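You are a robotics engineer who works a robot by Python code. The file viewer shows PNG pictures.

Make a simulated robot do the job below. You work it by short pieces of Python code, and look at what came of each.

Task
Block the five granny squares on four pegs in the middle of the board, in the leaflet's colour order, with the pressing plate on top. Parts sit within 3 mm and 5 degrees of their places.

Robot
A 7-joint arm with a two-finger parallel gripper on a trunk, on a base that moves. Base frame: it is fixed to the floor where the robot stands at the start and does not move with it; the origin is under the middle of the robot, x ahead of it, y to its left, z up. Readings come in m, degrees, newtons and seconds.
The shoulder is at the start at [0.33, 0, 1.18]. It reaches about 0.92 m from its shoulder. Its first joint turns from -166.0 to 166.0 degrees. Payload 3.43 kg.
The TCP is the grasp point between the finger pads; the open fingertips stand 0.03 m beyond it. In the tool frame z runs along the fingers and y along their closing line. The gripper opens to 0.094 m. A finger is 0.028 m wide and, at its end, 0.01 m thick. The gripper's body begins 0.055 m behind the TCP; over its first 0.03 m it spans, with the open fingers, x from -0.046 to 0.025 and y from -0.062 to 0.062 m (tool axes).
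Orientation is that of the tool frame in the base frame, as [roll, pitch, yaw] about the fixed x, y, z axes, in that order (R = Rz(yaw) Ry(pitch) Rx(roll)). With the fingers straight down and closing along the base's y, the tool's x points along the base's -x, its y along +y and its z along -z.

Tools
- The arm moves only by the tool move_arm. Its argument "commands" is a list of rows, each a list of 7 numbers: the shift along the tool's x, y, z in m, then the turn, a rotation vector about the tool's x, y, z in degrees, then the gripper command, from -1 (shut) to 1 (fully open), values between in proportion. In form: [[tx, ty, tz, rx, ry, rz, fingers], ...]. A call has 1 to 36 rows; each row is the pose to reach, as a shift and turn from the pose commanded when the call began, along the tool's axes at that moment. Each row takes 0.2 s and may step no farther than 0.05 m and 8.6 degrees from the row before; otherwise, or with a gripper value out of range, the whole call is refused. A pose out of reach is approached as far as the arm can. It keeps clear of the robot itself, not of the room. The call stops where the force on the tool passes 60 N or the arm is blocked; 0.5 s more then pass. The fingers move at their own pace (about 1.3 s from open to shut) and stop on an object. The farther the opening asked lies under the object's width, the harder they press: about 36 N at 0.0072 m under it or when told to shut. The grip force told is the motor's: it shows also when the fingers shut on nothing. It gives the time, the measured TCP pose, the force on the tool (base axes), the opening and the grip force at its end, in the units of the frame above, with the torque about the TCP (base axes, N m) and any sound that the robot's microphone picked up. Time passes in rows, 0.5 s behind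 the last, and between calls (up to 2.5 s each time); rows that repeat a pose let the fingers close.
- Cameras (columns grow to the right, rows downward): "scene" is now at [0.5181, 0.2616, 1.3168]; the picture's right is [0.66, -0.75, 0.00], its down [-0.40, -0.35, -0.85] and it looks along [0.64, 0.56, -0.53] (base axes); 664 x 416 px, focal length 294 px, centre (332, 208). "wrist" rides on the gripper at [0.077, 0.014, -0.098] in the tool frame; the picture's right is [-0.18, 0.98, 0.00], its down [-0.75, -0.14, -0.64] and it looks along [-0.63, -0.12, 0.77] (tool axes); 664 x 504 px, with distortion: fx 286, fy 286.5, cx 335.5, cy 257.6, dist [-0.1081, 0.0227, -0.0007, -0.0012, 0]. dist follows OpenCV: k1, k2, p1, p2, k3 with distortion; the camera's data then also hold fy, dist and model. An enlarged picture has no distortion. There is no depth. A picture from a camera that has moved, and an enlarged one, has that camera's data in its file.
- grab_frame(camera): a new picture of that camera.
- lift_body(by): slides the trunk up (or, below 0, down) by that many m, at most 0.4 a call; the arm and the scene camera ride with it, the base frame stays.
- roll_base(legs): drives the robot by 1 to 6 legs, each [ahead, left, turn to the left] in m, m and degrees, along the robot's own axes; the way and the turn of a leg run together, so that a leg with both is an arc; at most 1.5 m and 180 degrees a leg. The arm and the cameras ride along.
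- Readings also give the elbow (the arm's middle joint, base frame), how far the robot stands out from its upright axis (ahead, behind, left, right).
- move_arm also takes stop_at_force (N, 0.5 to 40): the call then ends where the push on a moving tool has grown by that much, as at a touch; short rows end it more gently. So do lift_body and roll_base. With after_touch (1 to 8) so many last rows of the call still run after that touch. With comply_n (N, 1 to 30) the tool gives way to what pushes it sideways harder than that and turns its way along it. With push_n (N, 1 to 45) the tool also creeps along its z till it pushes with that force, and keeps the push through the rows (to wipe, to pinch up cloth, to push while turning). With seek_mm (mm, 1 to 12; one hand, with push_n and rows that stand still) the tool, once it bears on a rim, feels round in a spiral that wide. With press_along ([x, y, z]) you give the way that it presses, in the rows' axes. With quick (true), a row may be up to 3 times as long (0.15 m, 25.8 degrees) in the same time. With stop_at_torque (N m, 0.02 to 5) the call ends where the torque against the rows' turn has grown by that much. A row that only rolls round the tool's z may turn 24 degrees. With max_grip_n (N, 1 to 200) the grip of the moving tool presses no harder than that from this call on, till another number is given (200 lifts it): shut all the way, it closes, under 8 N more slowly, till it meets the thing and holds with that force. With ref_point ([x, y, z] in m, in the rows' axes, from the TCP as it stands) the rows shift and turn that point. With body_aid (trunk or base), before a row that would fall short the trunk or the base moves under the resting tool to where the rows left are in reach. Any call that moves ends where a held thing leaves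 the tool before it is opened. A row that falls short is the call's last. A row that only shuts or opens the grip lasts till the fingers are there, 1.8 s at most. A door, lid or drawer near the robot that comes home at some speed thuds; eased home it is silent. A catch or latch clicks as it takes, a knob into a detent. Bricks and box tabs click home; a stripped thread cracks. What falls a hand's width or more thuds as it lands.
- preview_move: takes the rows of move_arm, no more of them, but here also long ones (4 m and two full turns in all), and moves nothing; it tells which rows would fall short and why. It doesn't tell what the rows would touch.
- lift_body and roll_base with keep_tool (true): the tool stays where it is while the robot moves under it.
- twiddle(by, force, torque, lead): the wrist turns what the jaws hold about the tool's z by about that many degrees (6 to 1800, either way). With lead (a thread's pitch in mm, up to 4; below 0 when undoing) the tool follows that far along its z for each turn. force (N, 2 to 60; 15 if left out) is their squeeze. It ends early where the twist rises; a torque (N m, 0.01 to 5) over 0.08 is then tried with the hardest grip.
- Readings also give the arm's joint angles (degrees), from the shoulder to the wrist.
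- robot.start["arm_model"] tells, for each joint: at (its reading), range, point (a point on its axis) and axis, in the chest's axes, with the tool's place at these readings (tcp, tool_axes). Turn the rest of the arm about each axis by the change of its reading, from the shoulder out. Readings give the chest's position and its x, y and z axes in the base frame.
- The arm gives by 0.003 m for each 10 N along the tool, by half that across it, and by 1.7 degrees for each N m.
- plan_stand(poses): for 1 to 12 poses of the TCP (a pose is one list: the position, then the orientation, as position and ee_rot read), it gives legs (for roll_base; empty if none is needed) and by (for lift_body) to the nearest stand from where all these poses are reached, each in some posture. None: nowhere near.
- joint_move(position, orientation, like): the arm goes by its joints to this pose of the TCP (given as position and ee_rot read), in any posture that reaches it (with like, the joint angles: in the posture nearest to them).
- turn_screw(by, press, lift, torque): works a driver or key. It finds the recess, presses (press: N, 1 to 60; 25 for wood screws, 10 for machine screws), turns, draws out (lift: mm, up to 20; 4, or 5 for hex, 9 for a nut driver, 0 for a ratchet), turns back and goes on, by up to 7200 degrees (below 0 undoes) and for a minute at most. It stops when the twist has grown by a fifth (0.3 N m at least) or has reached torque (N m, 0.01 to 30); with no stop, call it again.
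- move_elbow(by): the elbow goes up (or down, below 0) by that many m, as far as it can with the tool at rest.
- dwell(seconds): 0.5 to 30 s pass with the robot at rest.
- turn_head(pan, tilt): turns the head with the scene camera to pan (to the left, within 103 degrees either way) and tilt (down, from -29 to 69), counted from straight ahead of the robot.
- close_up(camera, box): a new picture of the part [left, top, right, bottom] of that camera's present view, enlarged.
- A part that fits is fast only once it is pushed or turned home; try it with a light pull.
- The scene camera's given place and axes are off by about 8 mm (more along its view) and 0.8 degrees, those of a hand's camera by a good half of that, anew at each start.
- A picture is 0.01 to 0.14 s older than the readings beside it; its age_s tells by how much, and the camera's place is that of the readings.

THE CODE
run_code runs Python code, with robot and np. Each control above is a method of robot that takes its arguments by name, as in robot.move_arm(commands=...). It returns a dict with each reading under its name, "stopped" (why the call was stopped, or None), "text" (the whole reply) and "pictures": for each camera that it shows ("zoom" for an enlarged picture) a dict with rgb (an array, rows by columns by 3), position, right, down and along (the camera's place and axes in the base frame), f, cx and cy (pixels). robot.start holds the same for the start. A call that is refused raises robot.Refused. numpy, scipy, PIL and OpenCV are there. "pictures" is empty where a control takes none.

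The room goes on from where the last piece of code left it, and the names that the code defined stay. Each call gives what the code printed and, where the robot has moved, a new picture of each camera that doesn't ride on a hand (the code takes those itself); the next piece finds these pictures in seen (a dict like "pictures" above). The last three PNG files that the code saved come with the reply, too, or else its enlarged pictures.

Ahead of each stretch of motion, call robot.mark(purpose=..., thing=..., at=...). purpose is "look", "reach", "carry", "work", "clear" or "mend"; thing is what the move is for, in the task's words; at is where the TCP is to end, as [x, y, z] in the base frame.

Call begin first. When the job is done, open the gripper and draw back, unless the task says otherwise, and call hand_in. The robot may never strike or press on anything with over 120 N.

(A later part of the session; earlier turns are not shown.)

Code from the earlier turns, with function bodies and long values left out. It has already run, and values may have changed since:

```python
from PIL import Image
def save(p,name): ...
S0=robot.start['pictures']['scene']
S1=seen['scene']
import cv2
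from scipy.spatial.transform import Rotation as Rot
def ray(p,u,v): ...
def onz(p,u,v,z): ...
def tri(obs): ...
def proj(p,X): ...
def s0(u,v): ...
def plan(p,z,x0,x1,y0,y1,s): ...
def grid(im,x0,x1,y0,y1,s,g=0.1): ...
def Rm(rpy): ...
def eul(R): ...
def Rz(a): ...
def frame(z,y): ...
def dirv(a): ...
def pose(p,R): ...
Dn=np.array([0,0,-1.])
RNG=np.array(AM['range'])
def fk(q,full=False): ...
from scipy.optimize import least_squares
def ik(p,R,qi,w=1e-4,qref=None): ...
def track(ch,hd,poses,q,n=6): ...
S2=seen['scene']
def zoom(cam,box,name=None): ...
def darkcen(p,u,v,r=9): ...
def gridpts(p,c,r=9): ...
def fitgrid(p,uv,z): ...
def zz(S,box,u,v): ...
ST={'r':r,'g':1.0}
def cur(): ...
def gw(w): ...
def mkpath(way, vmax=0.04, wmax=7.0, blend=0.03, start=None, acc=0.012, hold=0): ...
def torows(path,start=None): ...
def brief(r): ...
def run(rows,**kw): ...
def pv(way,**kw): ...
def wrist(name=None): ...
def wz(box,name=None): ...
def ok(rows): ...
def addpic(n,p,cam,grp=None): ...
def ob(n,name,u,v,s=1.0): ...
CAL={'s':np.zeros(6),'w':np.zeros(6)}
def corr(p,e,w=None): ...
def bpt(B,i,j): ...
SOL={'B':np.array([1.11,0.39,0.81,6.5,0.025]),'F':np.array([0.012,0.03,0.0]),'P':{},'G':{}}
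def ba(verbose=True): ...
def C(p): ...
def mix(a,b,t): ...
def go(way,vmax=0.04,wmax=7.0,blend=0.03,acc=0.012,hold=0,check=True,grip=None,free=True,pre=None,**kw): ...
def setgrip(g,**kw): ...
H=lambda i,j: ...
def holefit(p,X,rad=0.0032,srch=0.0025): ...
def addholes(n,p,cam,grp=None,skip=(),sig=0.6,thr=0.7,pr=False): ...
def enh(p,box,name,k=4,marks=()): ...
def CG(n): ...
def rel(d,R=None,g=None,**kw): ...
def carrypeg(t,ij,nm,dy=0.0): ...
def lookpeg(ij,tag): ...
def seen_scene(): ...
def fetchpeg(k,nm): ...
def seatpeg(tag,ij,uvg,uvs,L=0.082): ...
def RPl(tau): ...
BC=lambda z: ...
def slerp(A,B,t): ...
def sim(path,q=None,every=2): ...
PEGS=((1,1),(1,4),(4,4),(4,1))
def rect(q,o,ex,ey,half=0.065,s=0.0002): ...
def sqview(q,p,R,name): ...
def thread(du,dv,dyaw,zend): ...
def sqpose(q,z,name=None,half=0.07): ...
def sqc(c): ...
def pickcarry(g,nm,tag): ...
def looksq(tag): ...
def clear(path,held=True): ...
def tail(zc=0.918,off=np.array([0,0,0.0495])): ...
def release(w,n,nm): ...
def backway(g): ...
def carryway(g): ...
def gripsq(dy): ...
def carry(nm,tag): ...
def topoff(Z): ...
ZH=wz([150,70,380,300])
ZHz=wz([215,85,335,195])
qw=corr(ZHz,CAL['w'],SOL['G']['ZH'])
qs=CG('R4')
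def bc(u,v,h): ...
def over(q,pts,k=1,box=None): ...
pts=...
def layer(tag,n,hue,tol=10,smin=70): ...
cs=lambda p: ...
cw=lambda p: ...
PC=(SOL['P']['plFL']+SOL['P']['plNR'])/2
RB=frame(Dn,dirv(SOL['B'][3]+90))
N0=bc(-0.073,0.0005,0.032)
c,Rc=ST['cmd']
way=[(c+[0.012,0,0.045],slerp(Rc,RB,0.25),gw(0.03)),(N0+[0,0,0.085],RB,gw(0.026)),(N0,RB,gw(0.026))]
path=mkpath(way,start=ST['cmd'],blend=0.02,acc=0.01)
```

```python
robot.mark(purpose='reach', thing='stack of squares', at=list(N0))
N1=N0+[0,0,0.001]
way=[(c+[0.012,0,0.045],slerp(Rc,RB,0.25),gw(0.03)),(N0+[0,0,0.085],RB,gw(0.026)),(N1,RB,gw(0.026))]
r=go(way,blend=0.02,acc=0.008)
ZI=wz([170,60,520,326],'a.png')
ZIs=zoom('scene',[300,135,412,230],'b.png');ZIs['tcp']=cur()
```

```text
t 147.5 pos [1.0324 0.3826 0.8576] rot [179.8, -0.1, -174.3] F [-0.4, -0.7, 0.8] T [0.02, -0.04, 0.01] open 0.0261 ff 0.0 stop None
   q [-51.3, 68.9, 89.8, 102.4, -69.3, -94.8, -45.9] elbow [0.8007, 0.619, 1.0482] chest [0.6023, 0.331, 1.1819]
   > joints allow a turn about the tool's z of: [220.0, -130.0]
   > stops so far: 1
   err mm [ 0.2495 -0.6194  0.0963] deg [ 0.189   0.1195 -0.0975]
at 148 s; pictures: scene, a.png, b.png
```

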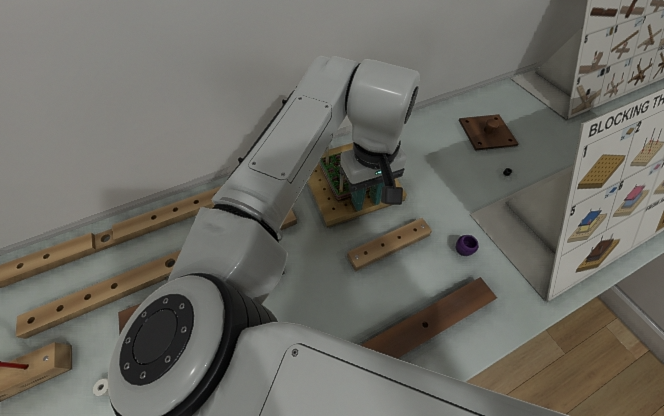

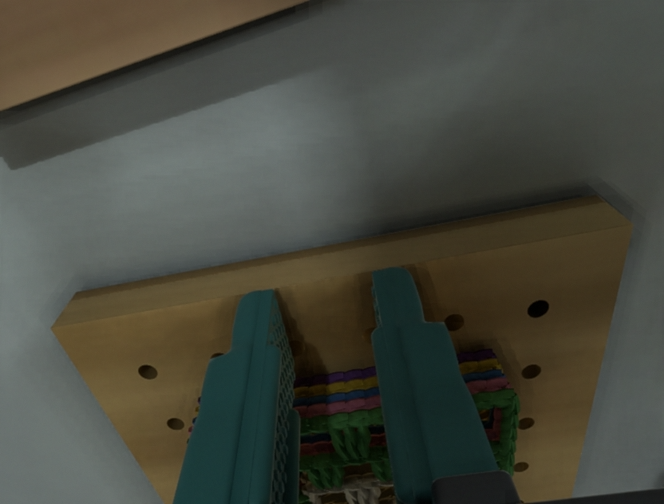

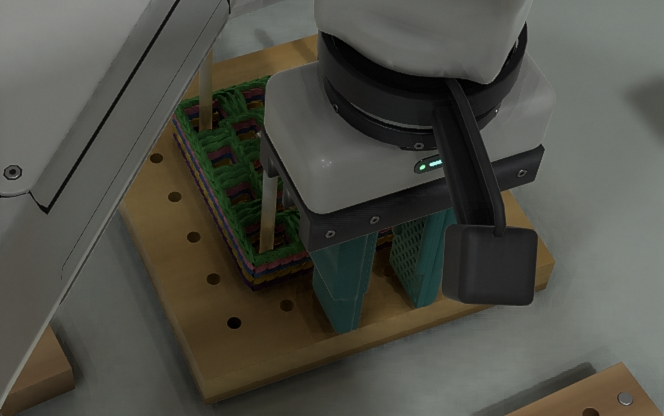

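```python
a=dirv(SOL['B'][3]);c=ST['cmd'][0];print(Rz(-SOL['B'][3])@(c-BC(SOL['B'][2])))
robot.mark(purpose='work', thing='stack of squares', at=list(c+a*0.0083))
r=go([(c+a*0.0083-[0,0,0.001],RB,None)],vmax=0.002,acc=0.002,check=False,stop_at_force=3)
ZJ=wz([170,60,520,326],'a.png')
ZJs=zoom('scene',[300,135,412,230],'b.png');ZJs['tcp']=cur()
addholes('ZJs',ZJs,'s',skip=[(i,j) for i in range(1,6) for j in range(0,5)]+[(0,j) for j in range(4)]+[(5,5)]);ba(False)
pts=[bc(u,0.048,0.0025+0.005*n) for n in range(5) for u in (-0.048,0.048)]+[H(0,5),H(1,5),H(2,5),H(3,5),H(4,5),H(5,5),H(0,4)]
over(CG('ZJs'),pts,4,(140,80,360,340)).save('c.png')
```

```text
[-0.073   0.0003  0.033 ]
t 148.8 pos [1.0416 0.3841 0.8558] rot [179.9, 0.0, -174.4] F [0.6, -0.1, 0.0] T [0.0, 0.02, 0.02] open 0.0261 ff 0.0 stop None
   q [-50.5, 68.9, 89.4, 100.9, -69.3, -94.6, -45.0] elbow [0.8061, 0.6155, 1.0499] chest [0.6018, 0.3314, 1.182]
   > joints allow a turn about the tool's z of: [220.0, -140.0]
   > stops so far: 1
   err mm [ 1.1296  0.197  -0.7278] deg [ 0.0995  0.0099 -0.1974]
ZJs 6 holes, mean offset/radius mm [0.0025 0.0528 2.9468]
at 149 s; pictures: scene, a.png, b.png, c.png
```

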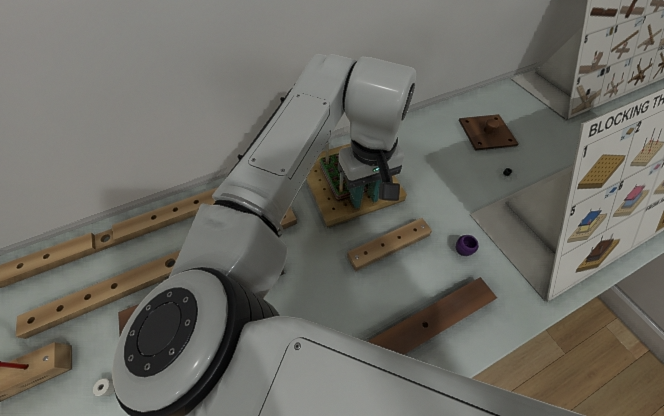

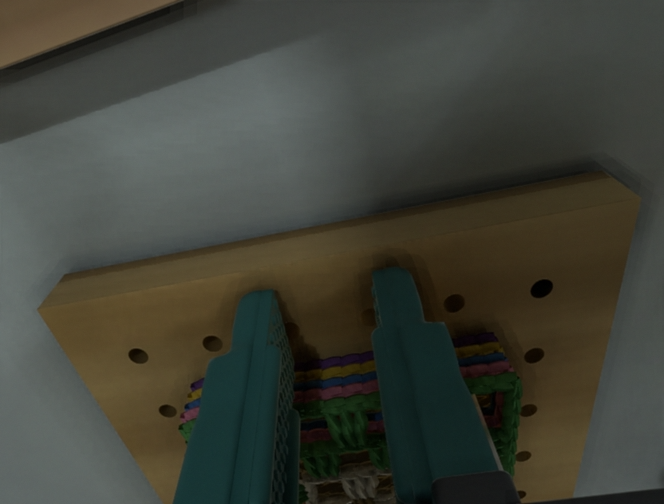

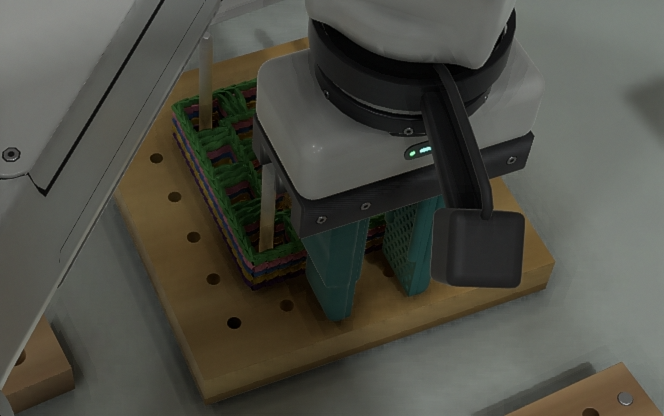

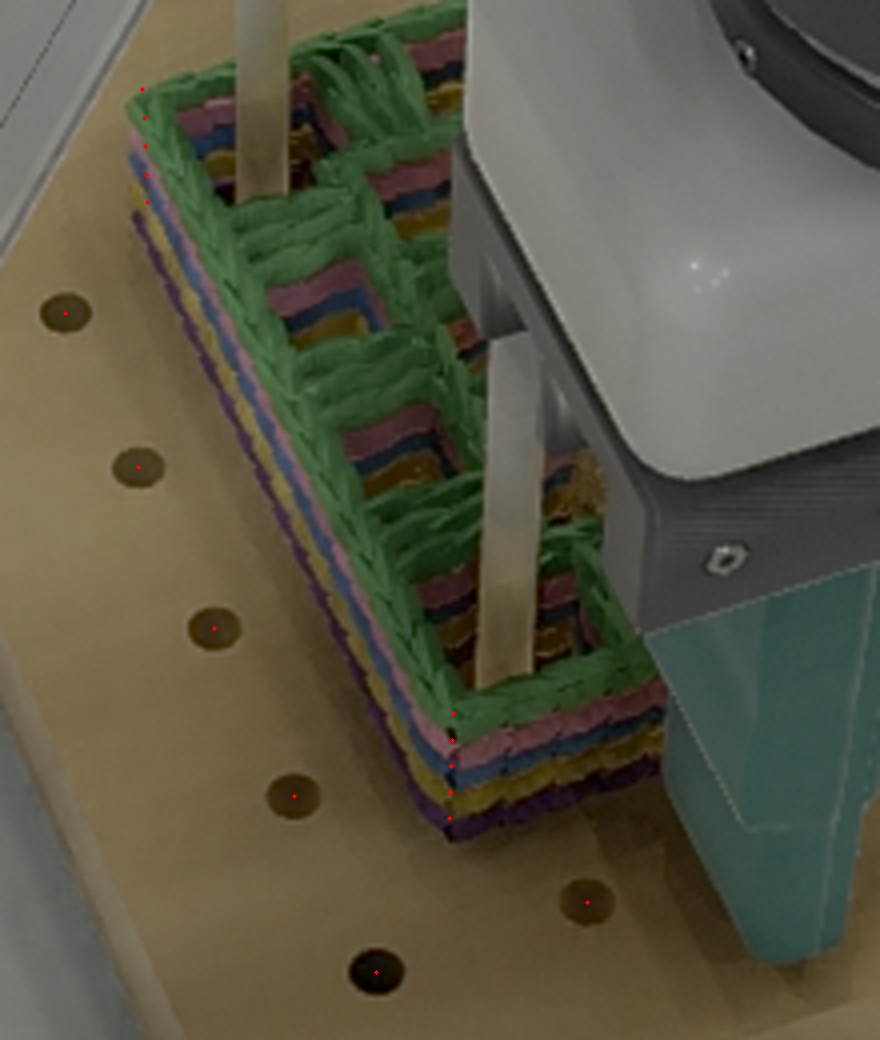

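```python
addholes('ZIs',ZIs,'s',skip=[(i,j) for i in range(1,6) for j in range(0,5)]+[(0,j) for j in range(4)]+[(5,5)]);ba(False)
def shift(t0,t1,h,u0,u1,v0,v1):
    ims=[]
    for tg in (t0,t1):
        q=CG(tg);s=0.0001
        U,V=np.meshgrid(np.arange(u0,u1,s),np.arange(v0,v1,s),indexing='ij')
        P=BC(SOL['B'][2]+h)+U.reshape(-1,1)*dirv(SOL['B'][3])+V.reshape(-1,1)*dirv(SOL['B'][3]+90)
        uv=proj(q,P).reshape(U.shape+(2,)).astype(np.float32)
        im=cv2.remap(np.asarray(q['rgb']).astype(np.float32),uv[...,0],uv[...,1],cv2.INTER_CUBIC);ims.append(im/im.mean((0,1)))
    m=35;r_=cv2.matchTemplate(ims[1],ims[0][m:-m,m:-m].copy(),cv2.TM_CCOEFF_NORMED);k=np.unravel_index(r_.argmax(),r_.shape)
    return (np.array(k)-m)*0.1,round(float(r_.max()),2)
print('green',shift('ZIs','ZJs',0.0225,-0.02,0.03,0.03,0.053),shift('R4','ZJs',0.0225,-0.02,0.03,0.03,0.053))
for n in range(5): print(n,shift('ZIs','ZJs',0.0025+0.005*n,-0.058,-0.045,0.033,0.055))
```

```text
ZIs 5 holes, mean offset/radius mm [0.0543 0.0116 2.9618]
green (array([ 0.5, -0.1]), 0.93) (array([ 0.6, -0.1]), 0.82)
0 (array([0.4, 0. ]), 0.95)
1 (array([0.4, 0. ]), 0.92)
2 (array([0.5, 0. ]), 0.91)
3 (array([0.6, 0. ]), 0.9)
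4 (array([0.6, 0. ]), 0.92)
at 149 s; pictures: none, as the robot has not moved
```

```python
c=ST['cmd'][0];b=dirv(SOL['B'][3]+90)
r=go([(c+a*0.002-b*0.0006,ST['cmd'][1],None)],vmax=0.001,acc=0.001,check=False,stop_at_force=3)
ZLs=zoom('scene',[300,135,412,230],'b.png');ZLs['tcp']=cur()
addholes('ZLs',ZLs,'s',skip=[(i,j) for i in range(1,6) for j in range(0,5)]+[(0,j) for j in range(4)]+[(5,5)]);ba(False)
print('green',shift('ZIs','ZLs',0.0225,-0.02,0.03,0.03,0.053))
for n in range(5): print(n,shift('ZIs','ZLs',0.0025+0.005*n,-0.058,-0.043,0.033,0.055))
over(CG('ZLs'),pts,4,(140,80,360,340)).save('c.png')
```

```text
t 149.7 pos [1.0428 0.3825 0.8559] rot [179.8, 0.0, -174.4] F [0.4, -0.3, 0.0] T [-0.02, 0.05, -0.05] open 0.0261 ff 0.1 stop None
   q [-50.1, 68.9, 89.3, 100.4, -69.3, -94.5, -44.9] elbow [0.8057, 0.6143, 1.0485] chest [0.6018, 0.3314, 1.182]
   > joints allow a turn about the tool's z of: [220.0, -140.0]
   > stops so far: 1
   err mm [-0.0032 -1.0573 -0.4458] deg [ 0.1741  0.0173 -0.148 ]
ZLs 5 holes, mean offset/radius mm [-0.0072  0.0738  2.9698]
green (array([ 2.8, -0.3]), 0.87)
0 (array([ 2.1, -0.2]), 0.92)
1 (array([ 2.1, -0.1]), 0.9)
2 (array([ 2.6, -0.1]), 0.8)
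3 (array([ 2.8, -0.2]), 0.85)
4 (array([ 2.8, -0.2]), 0.86)
at 150 s; pictures: scene, b.png, c.png
```

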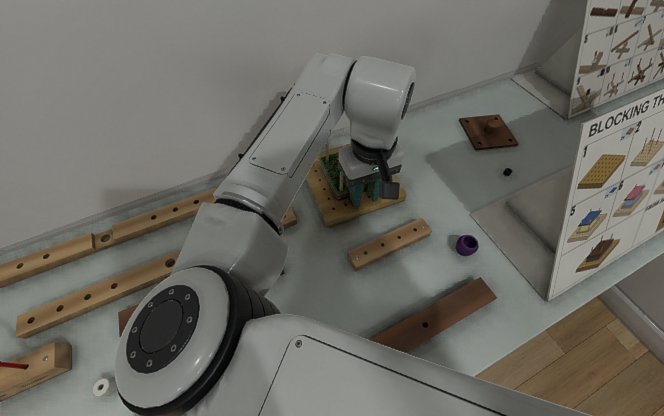

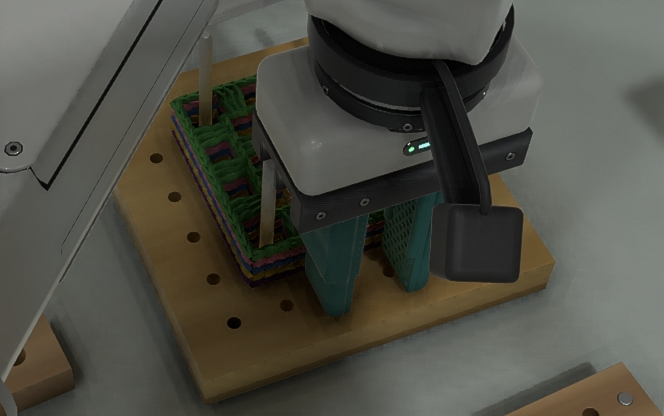

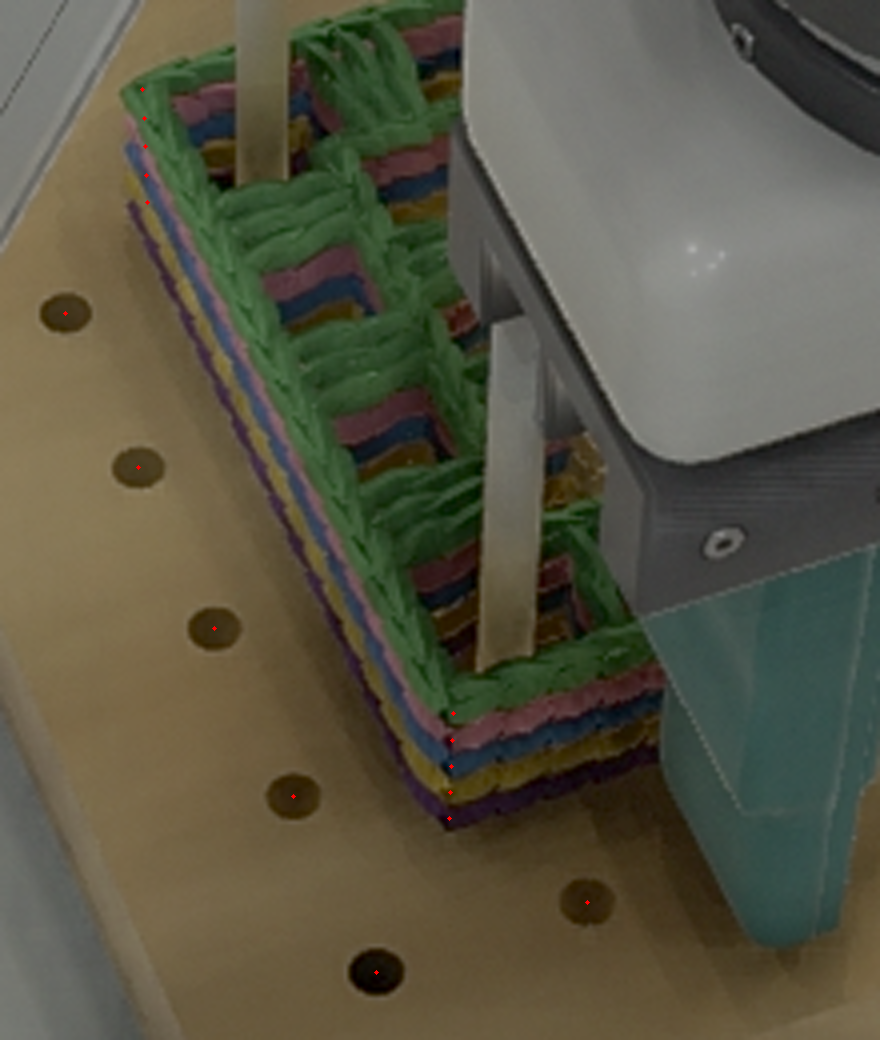

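```python
LA=np.array([0.925,0.177,1.066]);LB=np.array([1.008,-0.241,1.066])
LP=np.array([LA+(LB-LA)*t for t in np.linspace(0,1,40)]+[LA+(np.array([0.78,0.146,0.8])-LA)*t for t in np.linspace(0,1,20)]+[LA+(np.array([0.964,0.183,0.8])-LA)*t for t in np.linspace(0,1,20)])
def segd(A,Bq):
    t=np.clip((LP-A)@(Bq-A)/((Bq-A)@(Bq-A)),0,1);return np.linalg.norm(A+t[:,None]*(Bq-A)-LP,axis=1).min()
def armclear(q,ch,Rb):
    _,_,pts,ax=fk(q,True);pts=pts@Rb.T+ch;ax=ax@Rb.T
    fe=pts[4]+ax[4]*((pts[5]-pts[4])@ax[4]);ue=pts[1]+ax[2]*0.371
    return np.round([segd(pts[1],ue),segd(pts[3]-ax[3]*0.06,pts[3]+ax[3]*0.06),segd(ue,fe),segd(pts[5],pts[6])],3),pts[3].round(3)
def ik3(p,R,q,j3):
    def f(x):
        pp,RR_=fk(x);return np.r_[(pp-p)*10,Rot.from_matrix(RR_@R.T).as_rotvec()*2,(x[2]-j3)*1e-3]
    s=least_squares(f,q,bounds=(RNG[:,0],RNG[:,1]));return s.x,np.linalg.norm(s.fun[:6])
Rb=np.array(ST['r']['chest axes']).T;ch0=np.array(ST['r']['chest position']);qn=np.array(ST['r']['joint angles'])
RP=frame(Dn,dirv(82.5))
for d in ([0,0,0],[0,0,0.06],[0.08,0,0],[0.08,0,0.06],[0.1,0,0.1]):
    ch=ch0+Rb@np.array(d)
    for j3 in (75,90,110):
        q,e=ik3(Rb.T@(np.array([1.16,0.026,0.843])-ch),Rb.T@RP,qn,j3);print(d,j3,q.round(),round(e,3),*armclear(q,ch,Rb))
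```

```text
[0, 0, 0] 75 [ 12.  72.  75.  47. -67. -88. -39.] 0.0 [0.145 0.092 0.121 0.202] [0.956 0.285 1.075]
[0, 0, 0] 90 [ 11.  78.  90.  46. -81. -81. -40.] 0.0 [0.153 0.11  0.132 0.202] [0.963 0.286 1.103]
[0, 0, 0] 110 [  13.   85.  110.   46. -101.  -73.  -40.] 0.0 [0.166 0.128 0.143 0.202] [0.969 0.279 1.14 ]
[0, 0, 0.06] 75 [ 14.  68.  75.  40. -64. -82. -36.] 0.0 [0.135 0.079 0.111 0.202] [0.945 0.27  1.109]
[0, 0, 0.06] 90 [ 14.  73.  90.  39. -79. -77. -37.] 0.0 [0.148 0.094 0.124 0.202] [0.952 0.269 1.131]
[0, 0, 0.06] 110 [ 15.  79. 110.  39. -99. -69. -37.] 0.0 [0.166 0.117 0.141 0.202] [0.959 0.263 1.16 ]
[0.08, 0, 0] 75 [  7.  66.  75.  68. -62. -94. -53.] 0.0 [0.182 0.149 0.176 0.202] [1.026 0.329 1.042]
[0.08, 0, 0] 90 [  6.  75.  90.  67. -77. -84. -56.] 0.0 [0.192 0.18  0.194 0.202] [1.041 0.332 1.089]
[0.08, 0, 0] 110 [  9.  88. 110.  67. -96. -71. -57.] 0.0 [0.204 0.206 0.207 0.202] [1.051 0.32  1.153]
[0.08, 0, 0.06] 75 [  8.  61.  75.  63. -58. -89. -50.] 0.0 [0.182 0.137 0.167 0.202] [1.012 0.321 1.072]
[0.08, 0, 0.06] 90 [  8.  70.  90.  62. -72. -81. -54.] 0.0 [0.197 0.166 0.186 0.202] [1.03  0.323 1.113]
[0.08, 0, 0.06] 110 [ 10.  81. 110.  62. -91. -68. -55.] 0.0 [0.216 0.196 0.206 0.202] [1.045 0.31  1.17 ]
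[0.1, 0, 0.1] 75 [  8.  57.  75.  64. -54. -87. -51.] 0.0 [0.189 0.14  0.172 0.202] [1.017 0.323 1.086]
[0.1, 0, 0.1] 90 [  8.  65.  90.  62. -68. -79. -55.] 0.0 [0.208 0.17  0.193 0.202] [1.038 0.323 1.126]
[0.1, 0, 0.1] 110 [ 11.  76. 110.  61. -87. -66. -57.] 0.0 [0.231 0.204 0.216 0.202] [1.057 0.31  1.183]
at 150 s; pictures: none, as the robot has not moved
```

```python
for uv in ((420,414),(600,293)):
    X=onz(cs(S2),*uv,0.801);print(X,(X[:2]-np.array(ST['r']['robot x, y, heading'][:2]))@dirv(10)[:2])
c=ST['cmd'][0]
robot.mark(purpose='clear', thing='stack of squares', at=list(c-a*0.008+[0,0,0.105]))
go([(c-a*0.008+[0,0,0.004],RB,None),(c-a*0.008+[0,0,0.105],RB,gw(0.05))],blend=0.003,acc=0.008)
robot.mark(purpose='reach', thing='pressing plate', at=[1.16,0.026,0.843])
r=robot.roll_base(legs=[[0.08,0,0]]);ST['r']=r;brief(r);ST['cmd']=cur();print(r['robot x, y, heading'])
ZM=wz([150,40,520,320],'a.png')
```

```text
[0.6935 0.4195 0.801 ] 0.44042983019515525
[0.7647 0.0535 0.801 ] 0.44703759851601044
t 152.1 pos [1.0337 0.3823 0.9611] rot [-179.9, 0.0, -173.9] F [0.0, 0.6, 0.2] T [-0.02, -0.03, 0.01] open 0.0501 ff 0.0 stop None
   q [-49.7, 79.7, 83.2, 105.0, -81.7, -99.1, -50.1] elbow [0.8162, 0.6276, 1.1203] chest [0.6018, 0.3315, 1.1815]
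   > joints allow a turn about the tool's z of: [150.0, -120.0]
   > stops so far: 1
   err mm [-1.1433 -0.1849 -0.1344] deg [-0.0995 -0.0104  0.3026]
t 153.6 pos [1.1132 0.3949 0.9602] rot [-179.9, 0.0, -173.9] F [-0.1, 0.7, 0.3] T [0.04, 0.0, -0.01] open 0.0501 ff 0.0 stop None
   q [-49.7, 79.6, 83.2, 105.0, -81.8, -99.1, -50.0] elbow [0.898, 0.6426, 1.1199] chest [0.6819, 0.3464, 1.1808]
   > stops so far: 1
[0.3586, 0.2899, 10.0]
at 154 s; pictures: scene, a.png
```

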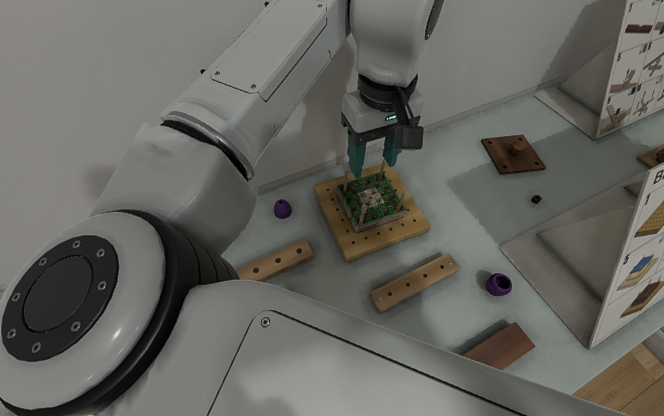

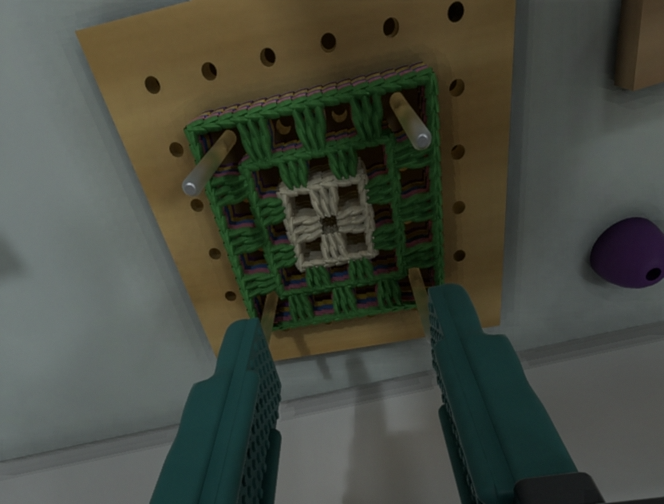

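```python
INNER=[(i,j) for i in range(1,5) for j in range(1,5)]
ZMs=zoom('scene',[310,160,440,265],'b.png');ZMl=zoom('scene',[458,120,570,190],'c.png')
addholes('ZM',ZM,'w',skip=INNER+[(5,j) for j in range(6)]);addholes('ZMs',ZMs,'s',grp='SM',skip=INNER);addpic('ZMl',ZMl,'s','SM');ba(False)
print(SOL['B'],SOL['G']['ZM'],SOL['G']['SM'])
layer('ZM',4,60,25,50);layer('ZMs',4,60,25,50)
sqpose(CG('ZM'),SOL['B'][2]+0.0225,'a.png')
print(proj(CG('ZM'),[H(*ij)+[0,0,0.073] for ij in PEGS]),proj(CG('ZMs'),[H(*ij)+[0,0,0.073] for ij in PEGS]))
print(proj(CG('ZMl'),[SOL['P'][k] for k in ('plFL','plNL','plNR')]))
```

```text
ZM 13 holes, mean offset/radius mm [0.6126 0.9706 2.9706]
ZMs 12 holes, mean offset/radius mm [0.1539 0.0658 2.971 ]
[1.1049 0.3901 0.8244 5.815  0.025 ] [-0.0004 -0.0005  0.0003 -0.0013  0.0007 -0.0008] [-0.     -0.     -0.     -0.      0.0002 -0.0001]
ZM far 50.6 near -49.1 left 50.6 right -49.1 -> u 0.75 v 0.75
ZMs far 50.8 near -49.1 left 50.5 right -49.2 -> u 0.80 v 0.60
[[190.2752 187.9071]
 [422.4686 139.3612]
 [434.2121 341.3783]
 [257.1609 368.8837]] [[448.3786 123.9055]
 [288.2562 177.706 ]
 [216.9517  46.342 ]
 [367.8323   0.0796]]
[[189.8149 133.2766]
 [277.3851 278.4064]
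 [467.4467 256.8424]]
at 154 s; pictures: b.png, c.png, a.png
```

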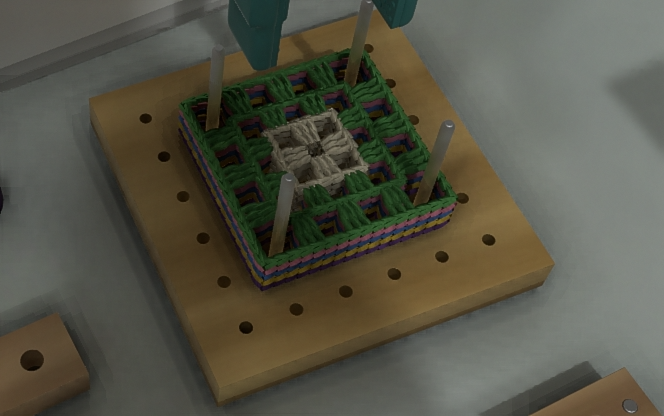

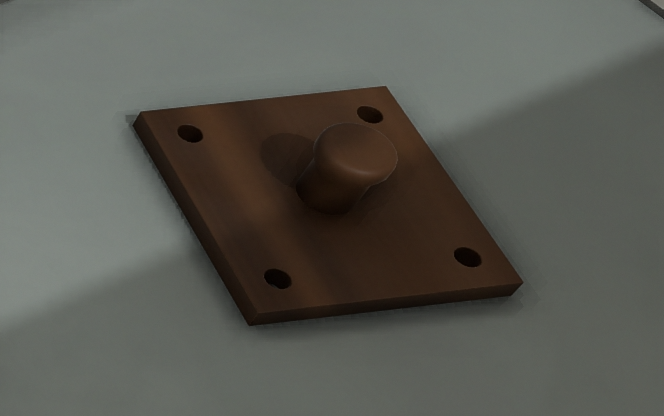

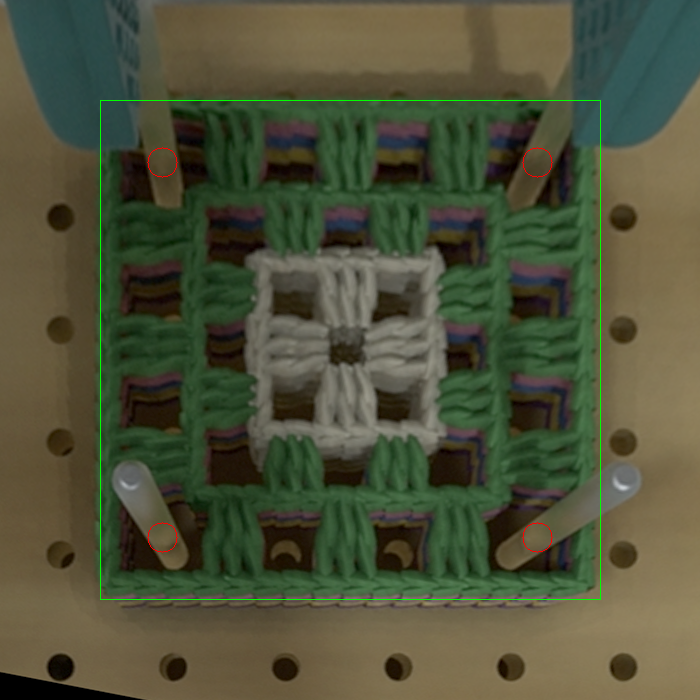

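```python
for nm,uv in (('plFL',(190,133)),('plNL',(277,279)),('plNR',(467,257))): ob('ZMl',nm,*darkcen(ZMl,*uv,r=16))
ob('ZMl','plFR',370,115,1.5);ob('Zl','plFR',365,106,1.5)
ba(False);PC=(SOL['P']['plFL']+SOL['P']['plNR'])/2;print(PC)
gP=np.array([PC[0],PC[1],0.844])
way=[(np.array([1.135,0.25,0.965]),slerp(RB,RP,0.4),gw(0.05)),(gP+[0,0,0.095],RP,gw(0.05)),(gP,RP,gw(0.05))]
path=mkpath(way,start=ST['cmd'],blend=0.025,acc=0.01);print(len(path),clear(path,False).min(0))
robot.mark(purpose='reach', thing='pressing plate', at=list(gP))
r=go(way,blend=0.025,acc=0.01)
print(armclear(np.array(r['joint angles']),np.array(r['chest position']),np.array(r['chest axes']).T))
ZN=wz([170,60,520,326],'a.png')
```

```text
[1.1597 0.0262 0.8091]
15 [0.4323 0.814  0.0354 0.4348]
t 157.1 pos [1.1588 0.0282 0.8451] rot [179.9, -0.3, 172.5] F [0.4, 0.7, 0.2] T [0.01, 0.0, -0.01] open 0.0501 ff 0.0 stop None
   q [6.0, 73.1, 85.8, 67.7, -72.8, -87.7, -56.0] elbow [1.039, 0.33, 1.0751] chest [0.6806, 0.3456, 1.1826]
   > joints allow a turn about the tool's z of: [230.0, -120.0]
   > stops so far: 1
   err mm [-0.9437  1.9783  1.1   ] deg [ 0.1383  0.2844 -0.0003]
(array([0.19 , 0.173, 0.19 , 0.201]), array([1.038, 0.333, 1.078]))
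at 157 s; pictures: scene, a.png
```

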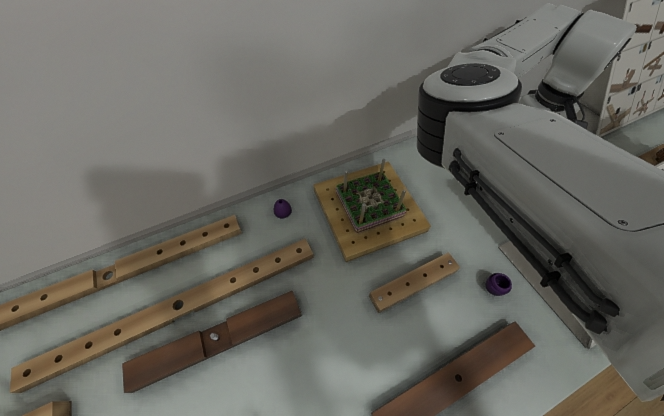

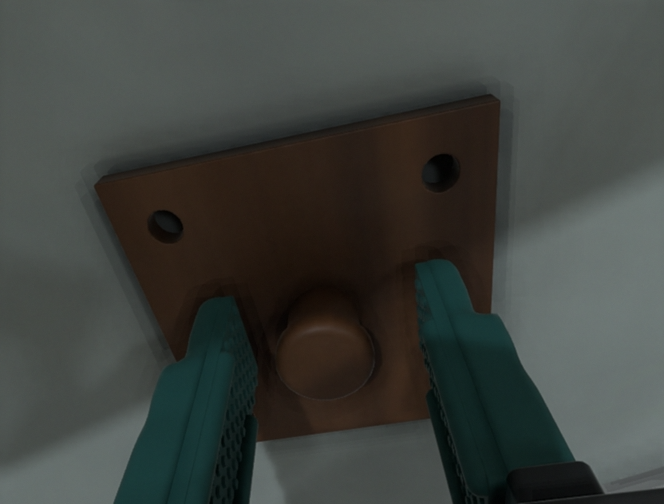

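```python
p,R=ZN['tcp'];q=C(ZN)
hs=[R.T@(onz(q,*uv,0.8091)-p) for uv in ((165.5,226),(441,172.5))];print(hs,np.linalg.norm(hs[0]-hs[1]))
print('hole dia',np.linalg.norm(onz(q,422,175,0.8091)-onz(q,460,170,0.8091)))
print('knob',R.T@(onz(q,325,362,0.833)-p),np.linalg.norm(onz(q,276,365,0.831)-onz(q,374,355,0.831)))
print([R.T@(onz(q,*uv,0.8091)-p) for uv in ((95,186),(500,99),(257,441))])
```

```text
[array([ 0.0364, -0.0407,  0.0361]), array([0.0364, 0.0339, 0.0363])] 0.07463096177185395
hole dia 0.0096128883728666
knob [-0.     -0.0032  0.0121] 0.027508450682542637
[array([ 0.0502, -0.0546,  0.0362]), array([0.0506, 0.048 , 0.0363]), array([-0.0519, -0.0384,  0.0357])]
at 157 s; pictures: none, as the robot has not moved
```

```python
c=ST['cmd'];d=np.array([-0.0008,-0.003,0.001])
run([list(d)+[0,0,0,gw(0.04)],list(d)+[0,0,0,gw(0.032)]]+[list(d)+[0,0,0,-1]]*5);ST['cmd']=(c[0]+c[1]@d,c[1])
if ST['r']['finger_force']<25: setgrip(-1)
ZO=wz([170,60,520,326],'b.png')
p,R=ZO['tcp'];print([R.T@(onz(C(ZO),*uv,0.8091)-p) for uv in ((178,220),(454,168))])
```

```text
t 159.2 pos [1.1584 0.0239 0.8442] rot [179.9, -0.3, 172.6] F [0.3, -0.1, -0.2] T [0.01, -0.01, 0.01] open 0.0255 ff 36.1 stop None
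   q [6.5, 74.1, 87.0, 67.0, -74.2, -86.8, -56.2] elbow [1.0384, 0.3324, 1.0815] chest [0.6806, 0.3462, 1.1791]
   > mean force: [-0.26, -0.14, 0.08]
   > joints allow a turn about the tool's z of: [230.0, -120.0]
   > stops so far: 1
[array([ 0.0363, -0.0343,  0.0352]), array([0.0357, 0.0388, 0.0354])]
at 159 s; pictures: scene, b.png
```

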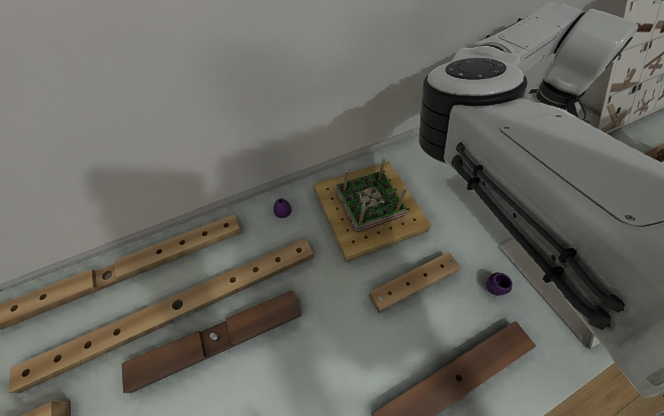

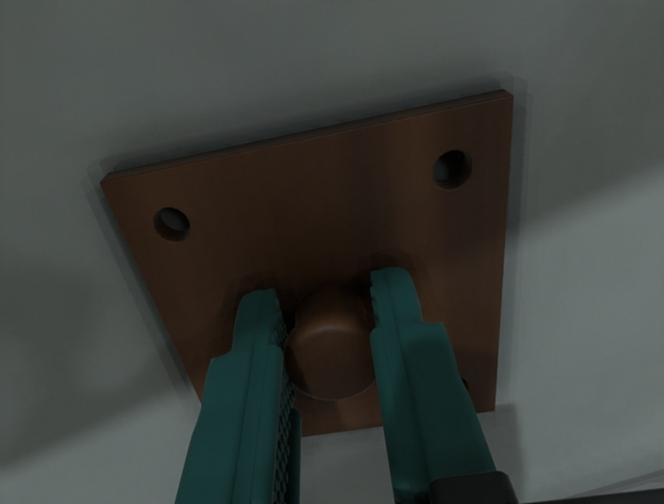

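```python
c=ST['cmd'][0];T=BC(0.947)-RB@np.array([-0.001,0.0003,0])
way=[(c+[0,0,0.09],RP,-1),(np.array([1.14,0.16,0.978]),slerp(RP,RB,0.4),-1),(T+[0,0,0.031],RB,-1),(T,RB,-1)]
robot.mark(purpose='carry', thing='pressing plate', at=[T[0],T[1],0.8925])
r=go(way,blend=0.022,acc=0.01)
def lookplate(tag):
    Zw_=wz([170,40,520,306],'a.png');Zs=zoom('scene',[315,125,440,250],'b.png');Zs['tcp']=cur()
    return Zw_,Zs
ZP,ZPs=lookplate('PL')
```

```text
t 163.0 pos [1.104  0.3907 0.9481] rot [-179.8, 0.1, -174.3] F [1.0, -0.2, -0.9] T [0.02, 0.01, 0.03] open 0.0255 ff 36.0 stop None
   q [-50.4, 80.2, 86.4, 107.0, -81.7, -96.0, -51.4] elbow [0.8923, 0.6441, 1.1243] chest [0.6807, 0.3466, 1.1835]
   > joints allow a turn about the tool's z of: [100.0, -120.0]
   > stops so far: 1
   err mm [0.0684 1.     1.1   ] deg [-0.189  -0.1195 -0.0975]
at 163 s; pictures: scene, a.png, b.png
```

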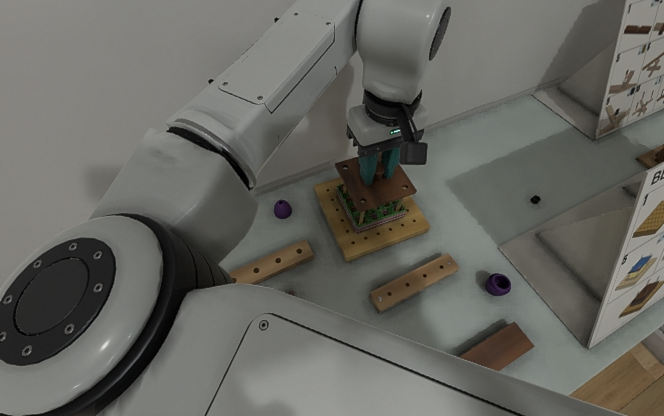

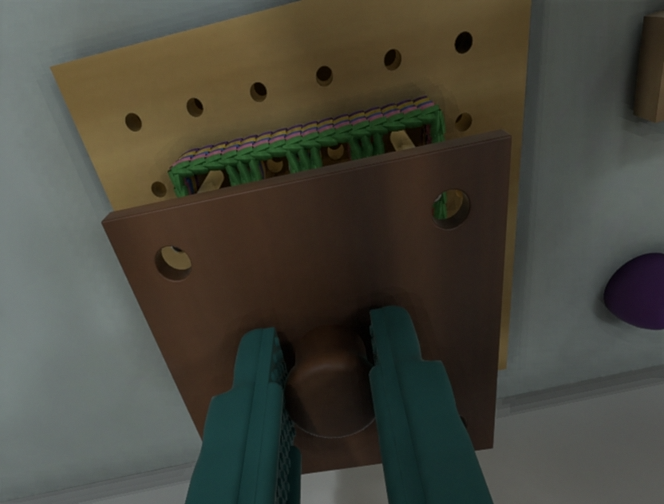

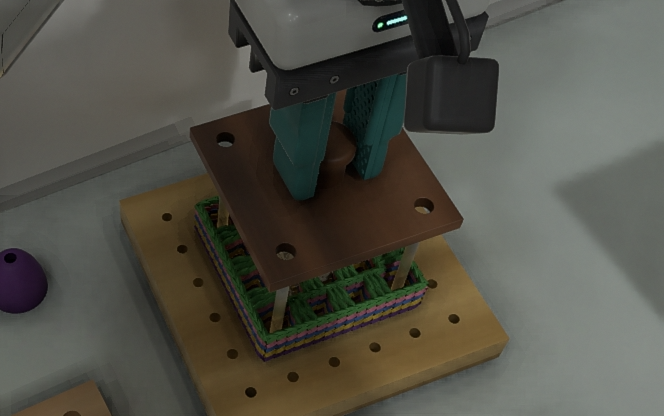

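```python
addholes('ZP',ZP,'w',skip=[(i,j) for i in range(2,6) for j in range(6)]+INNER);addholes('ZPs',ZPs,'s',skip=INNER+[(5,j) for j in range(5)]+[(i,0) for i in range(2,6)]);ba(False)
Bf=lambda X:(Rz(-SOL['B'][3])@(X-BC(SOL['B'][2])))*1000
for w,s_ in (((173.5,263),(285.5,251.5)),((451.5,208),(424,206))):
    X,e=tri([(CG('ZP'),*w),(CG('ZPs'),*s_)]);print(Bf(X),e,X[2])
zt=cur()[0][2]-0.0352
for z in (zt-0.001,zt):
    print(z,[Bf(onz(CG('ZP'),*w,z)).round(1) for w in ((173.5,263),(451.5,208))],[Bf(onz(CG('ZPs'),*w,z)).round(1) for w in ((285.5,251.5),(424,206),(225.5,139))])
sqpose(CG('ZP'),zt-0.0005,'a.png');sqpose(CG('ZPs'),zt-0.0005,'b.png');
```

```text
ZP 8 holes, mean offset/radius mm [-0.0429 -0.7327  3.0334]
ZPs 11 holes, mean offset/radius mm [0.2375 0.0031 2.9406]
[-58.946   19.8222 135.863 ] [0.0352, 0.0352] 0.9602817713906314
[-81.055   17.3051 180.4937] [0.0097, 0.0097] 1.0049124539442895
0.9119 [array([-37.4, -35.8,  87.5]), array([-37.4,  39.6,  87.5])] [array([-37.5,  39.3,  87.5]), array([-37.8, -36. ,  87.5]), array([37.7, 38.6, 87.5])]
0.9129 [array([-37.8, -35.4,  88.5]), array([-37.8,  39.4,  88.5])] [array([-38.1,  39.7,  88.5]), array([-38.4, -35.4,  88.5]), array([37. , 38.9, 88.5])]
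at 163 s; pictures: a.png, b.png
```

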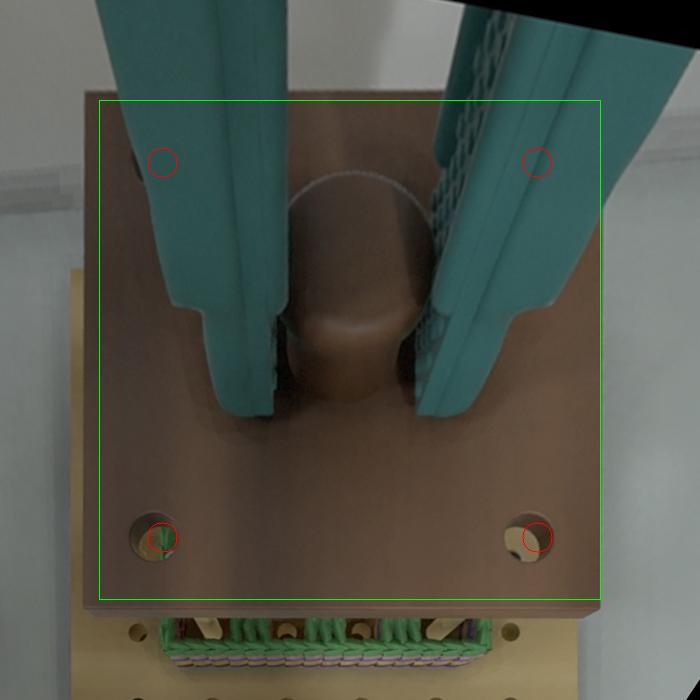

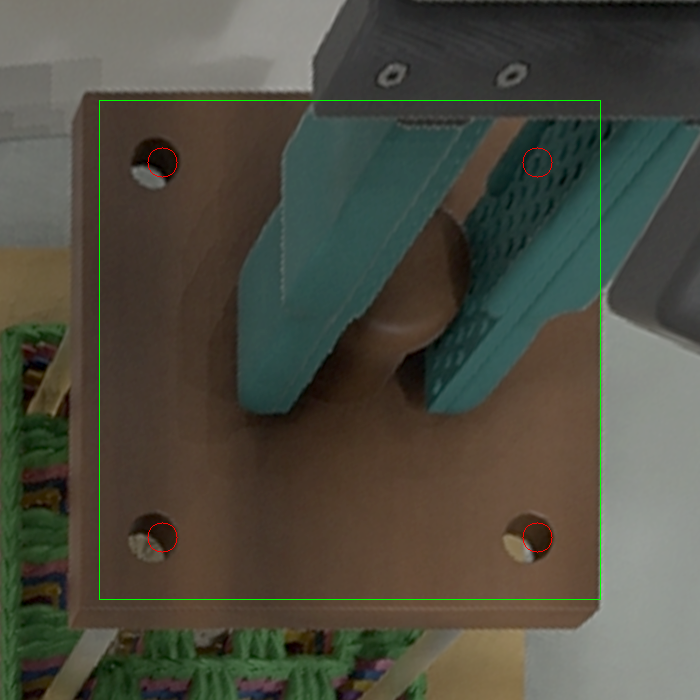

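```python
c,Rc=ST['cmd'];c1=c-b*0.0016-[0,0,0.003]
r=go([(c1,Rz(0.3)@Rc,-1),(np.array([c1[0],c1[1],0.887]),None,-1)],vmax=0.005,acc=0.002,blend=0.001,stop_at_force=4)
ZQ,ZQs=lookplate('PL2')
```

```text
t 166.3 pos [1.1023 0.3894 0.8934] rot [-179.8, 0.0, -174.2] F [0.2, -0.3, -1.1] T [0.05, 0.02, 0.02] open 0.0255 ff 36.2 stop stopped in row 14: the force on the tool changed by as much as was asked; the commanded pose now lies on the row's line, as far along as the tool got
   q [-50.8, 76.3, 91.3, 105.6, -76.5, -92.3, -50.5] elbow [0.8896, 0.6435, 1.093] chest [0.6793, 0.3457, 1.1814]
   > joints allow a turn about the tool's z of: [170.0, -130.0]
   > stops so far: 1
   > stopped in row 14: the force on the tool changed by as much as was asked; the commanded pose now lies on the row's line, as far along as the tool got
at 166 s; pictures: scene, a.png, b.png
```

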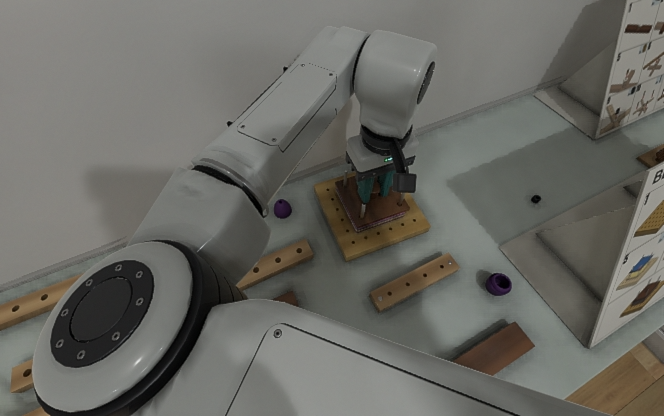

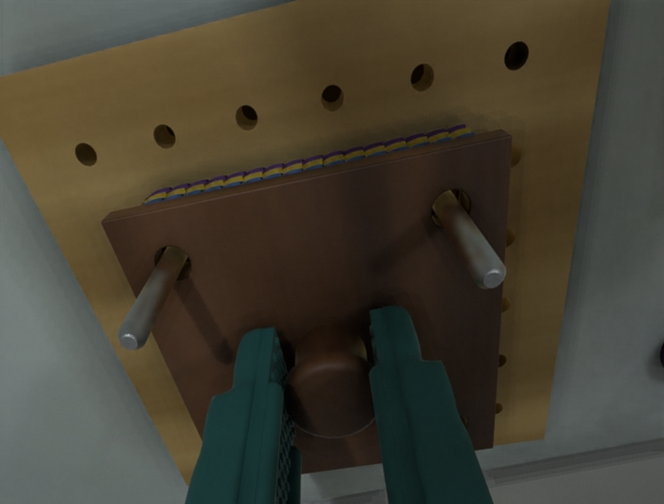

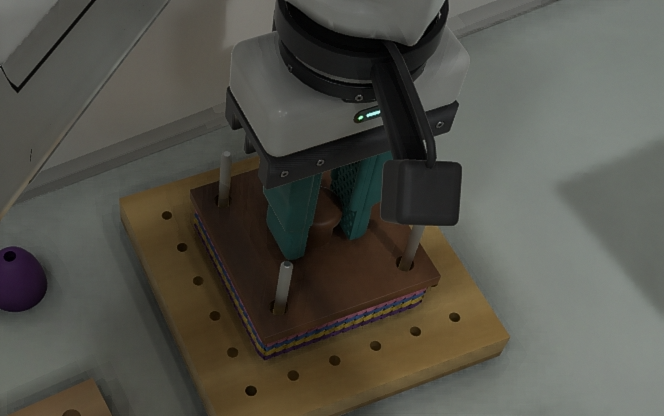

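```python
c=ST['cmd'][0]
robot.mark(purpose='clear', thing='pressing plate', at=list(c+[0,0,0.13]))
setgrip(gw(0.045))
r=go([(c+[0,0,0.06],RB,gw(0.05)),(c+[0,0,0.13],RB,1.0)],acc=0.01,hold=2)
ZR=wz([220,60,460,242],'a.png');ZRs=zoom('scene',[310,160,440,265],'b.png')
addholes('ZR',ZR,'w',skip=INNER+[(i,j) for i in (4,5) for j in range(6)]);addholes('ZRs',ZRs,'s',skip=INNER+[(5,j) for j in range(5)]+[(i,0) for i in range(2,6)]);ba(False)
A=sqpose(CG('ZR'),SOL['B'][2]+0.033);Bq=sqpose(CG('ZRs'),SOL['B'][2]+0.033)
Image.fromarray(np.concatenate([A,Bq],1)).save('c.png');print(SOL['B'])
```

```text
t 167.3 pos [1.1048 0.39   0.8928] rot [-179.8, 0.0, -174.2] F [-0.1, -0.4, -1.0] T [-0.01, 0.01, 0.02] open 0.0447 ff 0.0 stop None
   q [-50.6, 76.3, 91.3, 105.4, -76.5, -92.2, -50.4] elbow [0.8877, 0.6403, 1.0933] chest [0.6793, 0.3456, 1.1815]
   > mean force: [-0.17, 0.05, -0.01]
   > joints allow a turn about the tool's z of: [170.0, -130.0]
   > stops so far: 1
t 169.0 pos [1.1042 0.3888 0.9917] rot [-179.9, 0.2, -174.1] F [-0.7, -1.1, 0.0] T [0.02, -0.02, -0.04] open 0.094 ff 0.1 stop stopped in row 7: the arm was blocked (arm near the robot's body); the commanded pose is now the measured one
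   q [-49.4, 84.5, 82.1, 106.8, -86.9, -98.9, -52.6] elbow [0.9005, 0.6446, 1.1472] chest [0.6796, 0.3449, 1.1763]
   > joints allow a turn about the tool's z of: [10.0, -120.0]
   > stops so far: 2
   > stopped in row 7: the arm was blocked (arm near the robot's body); the commanded pose is now the measured one
ZR 9 holes, mean offset/radius mm [ 1.6561 -0.8212  3.0398]
ZRs 11 holes, mean offset/radius mm [0.0928 0.1191 2.9733]
[1.1049 0.3901 0.8244 5.8179 0.025 ]
at 169 s; pictures: scene, a.png, b.png, c.png
```

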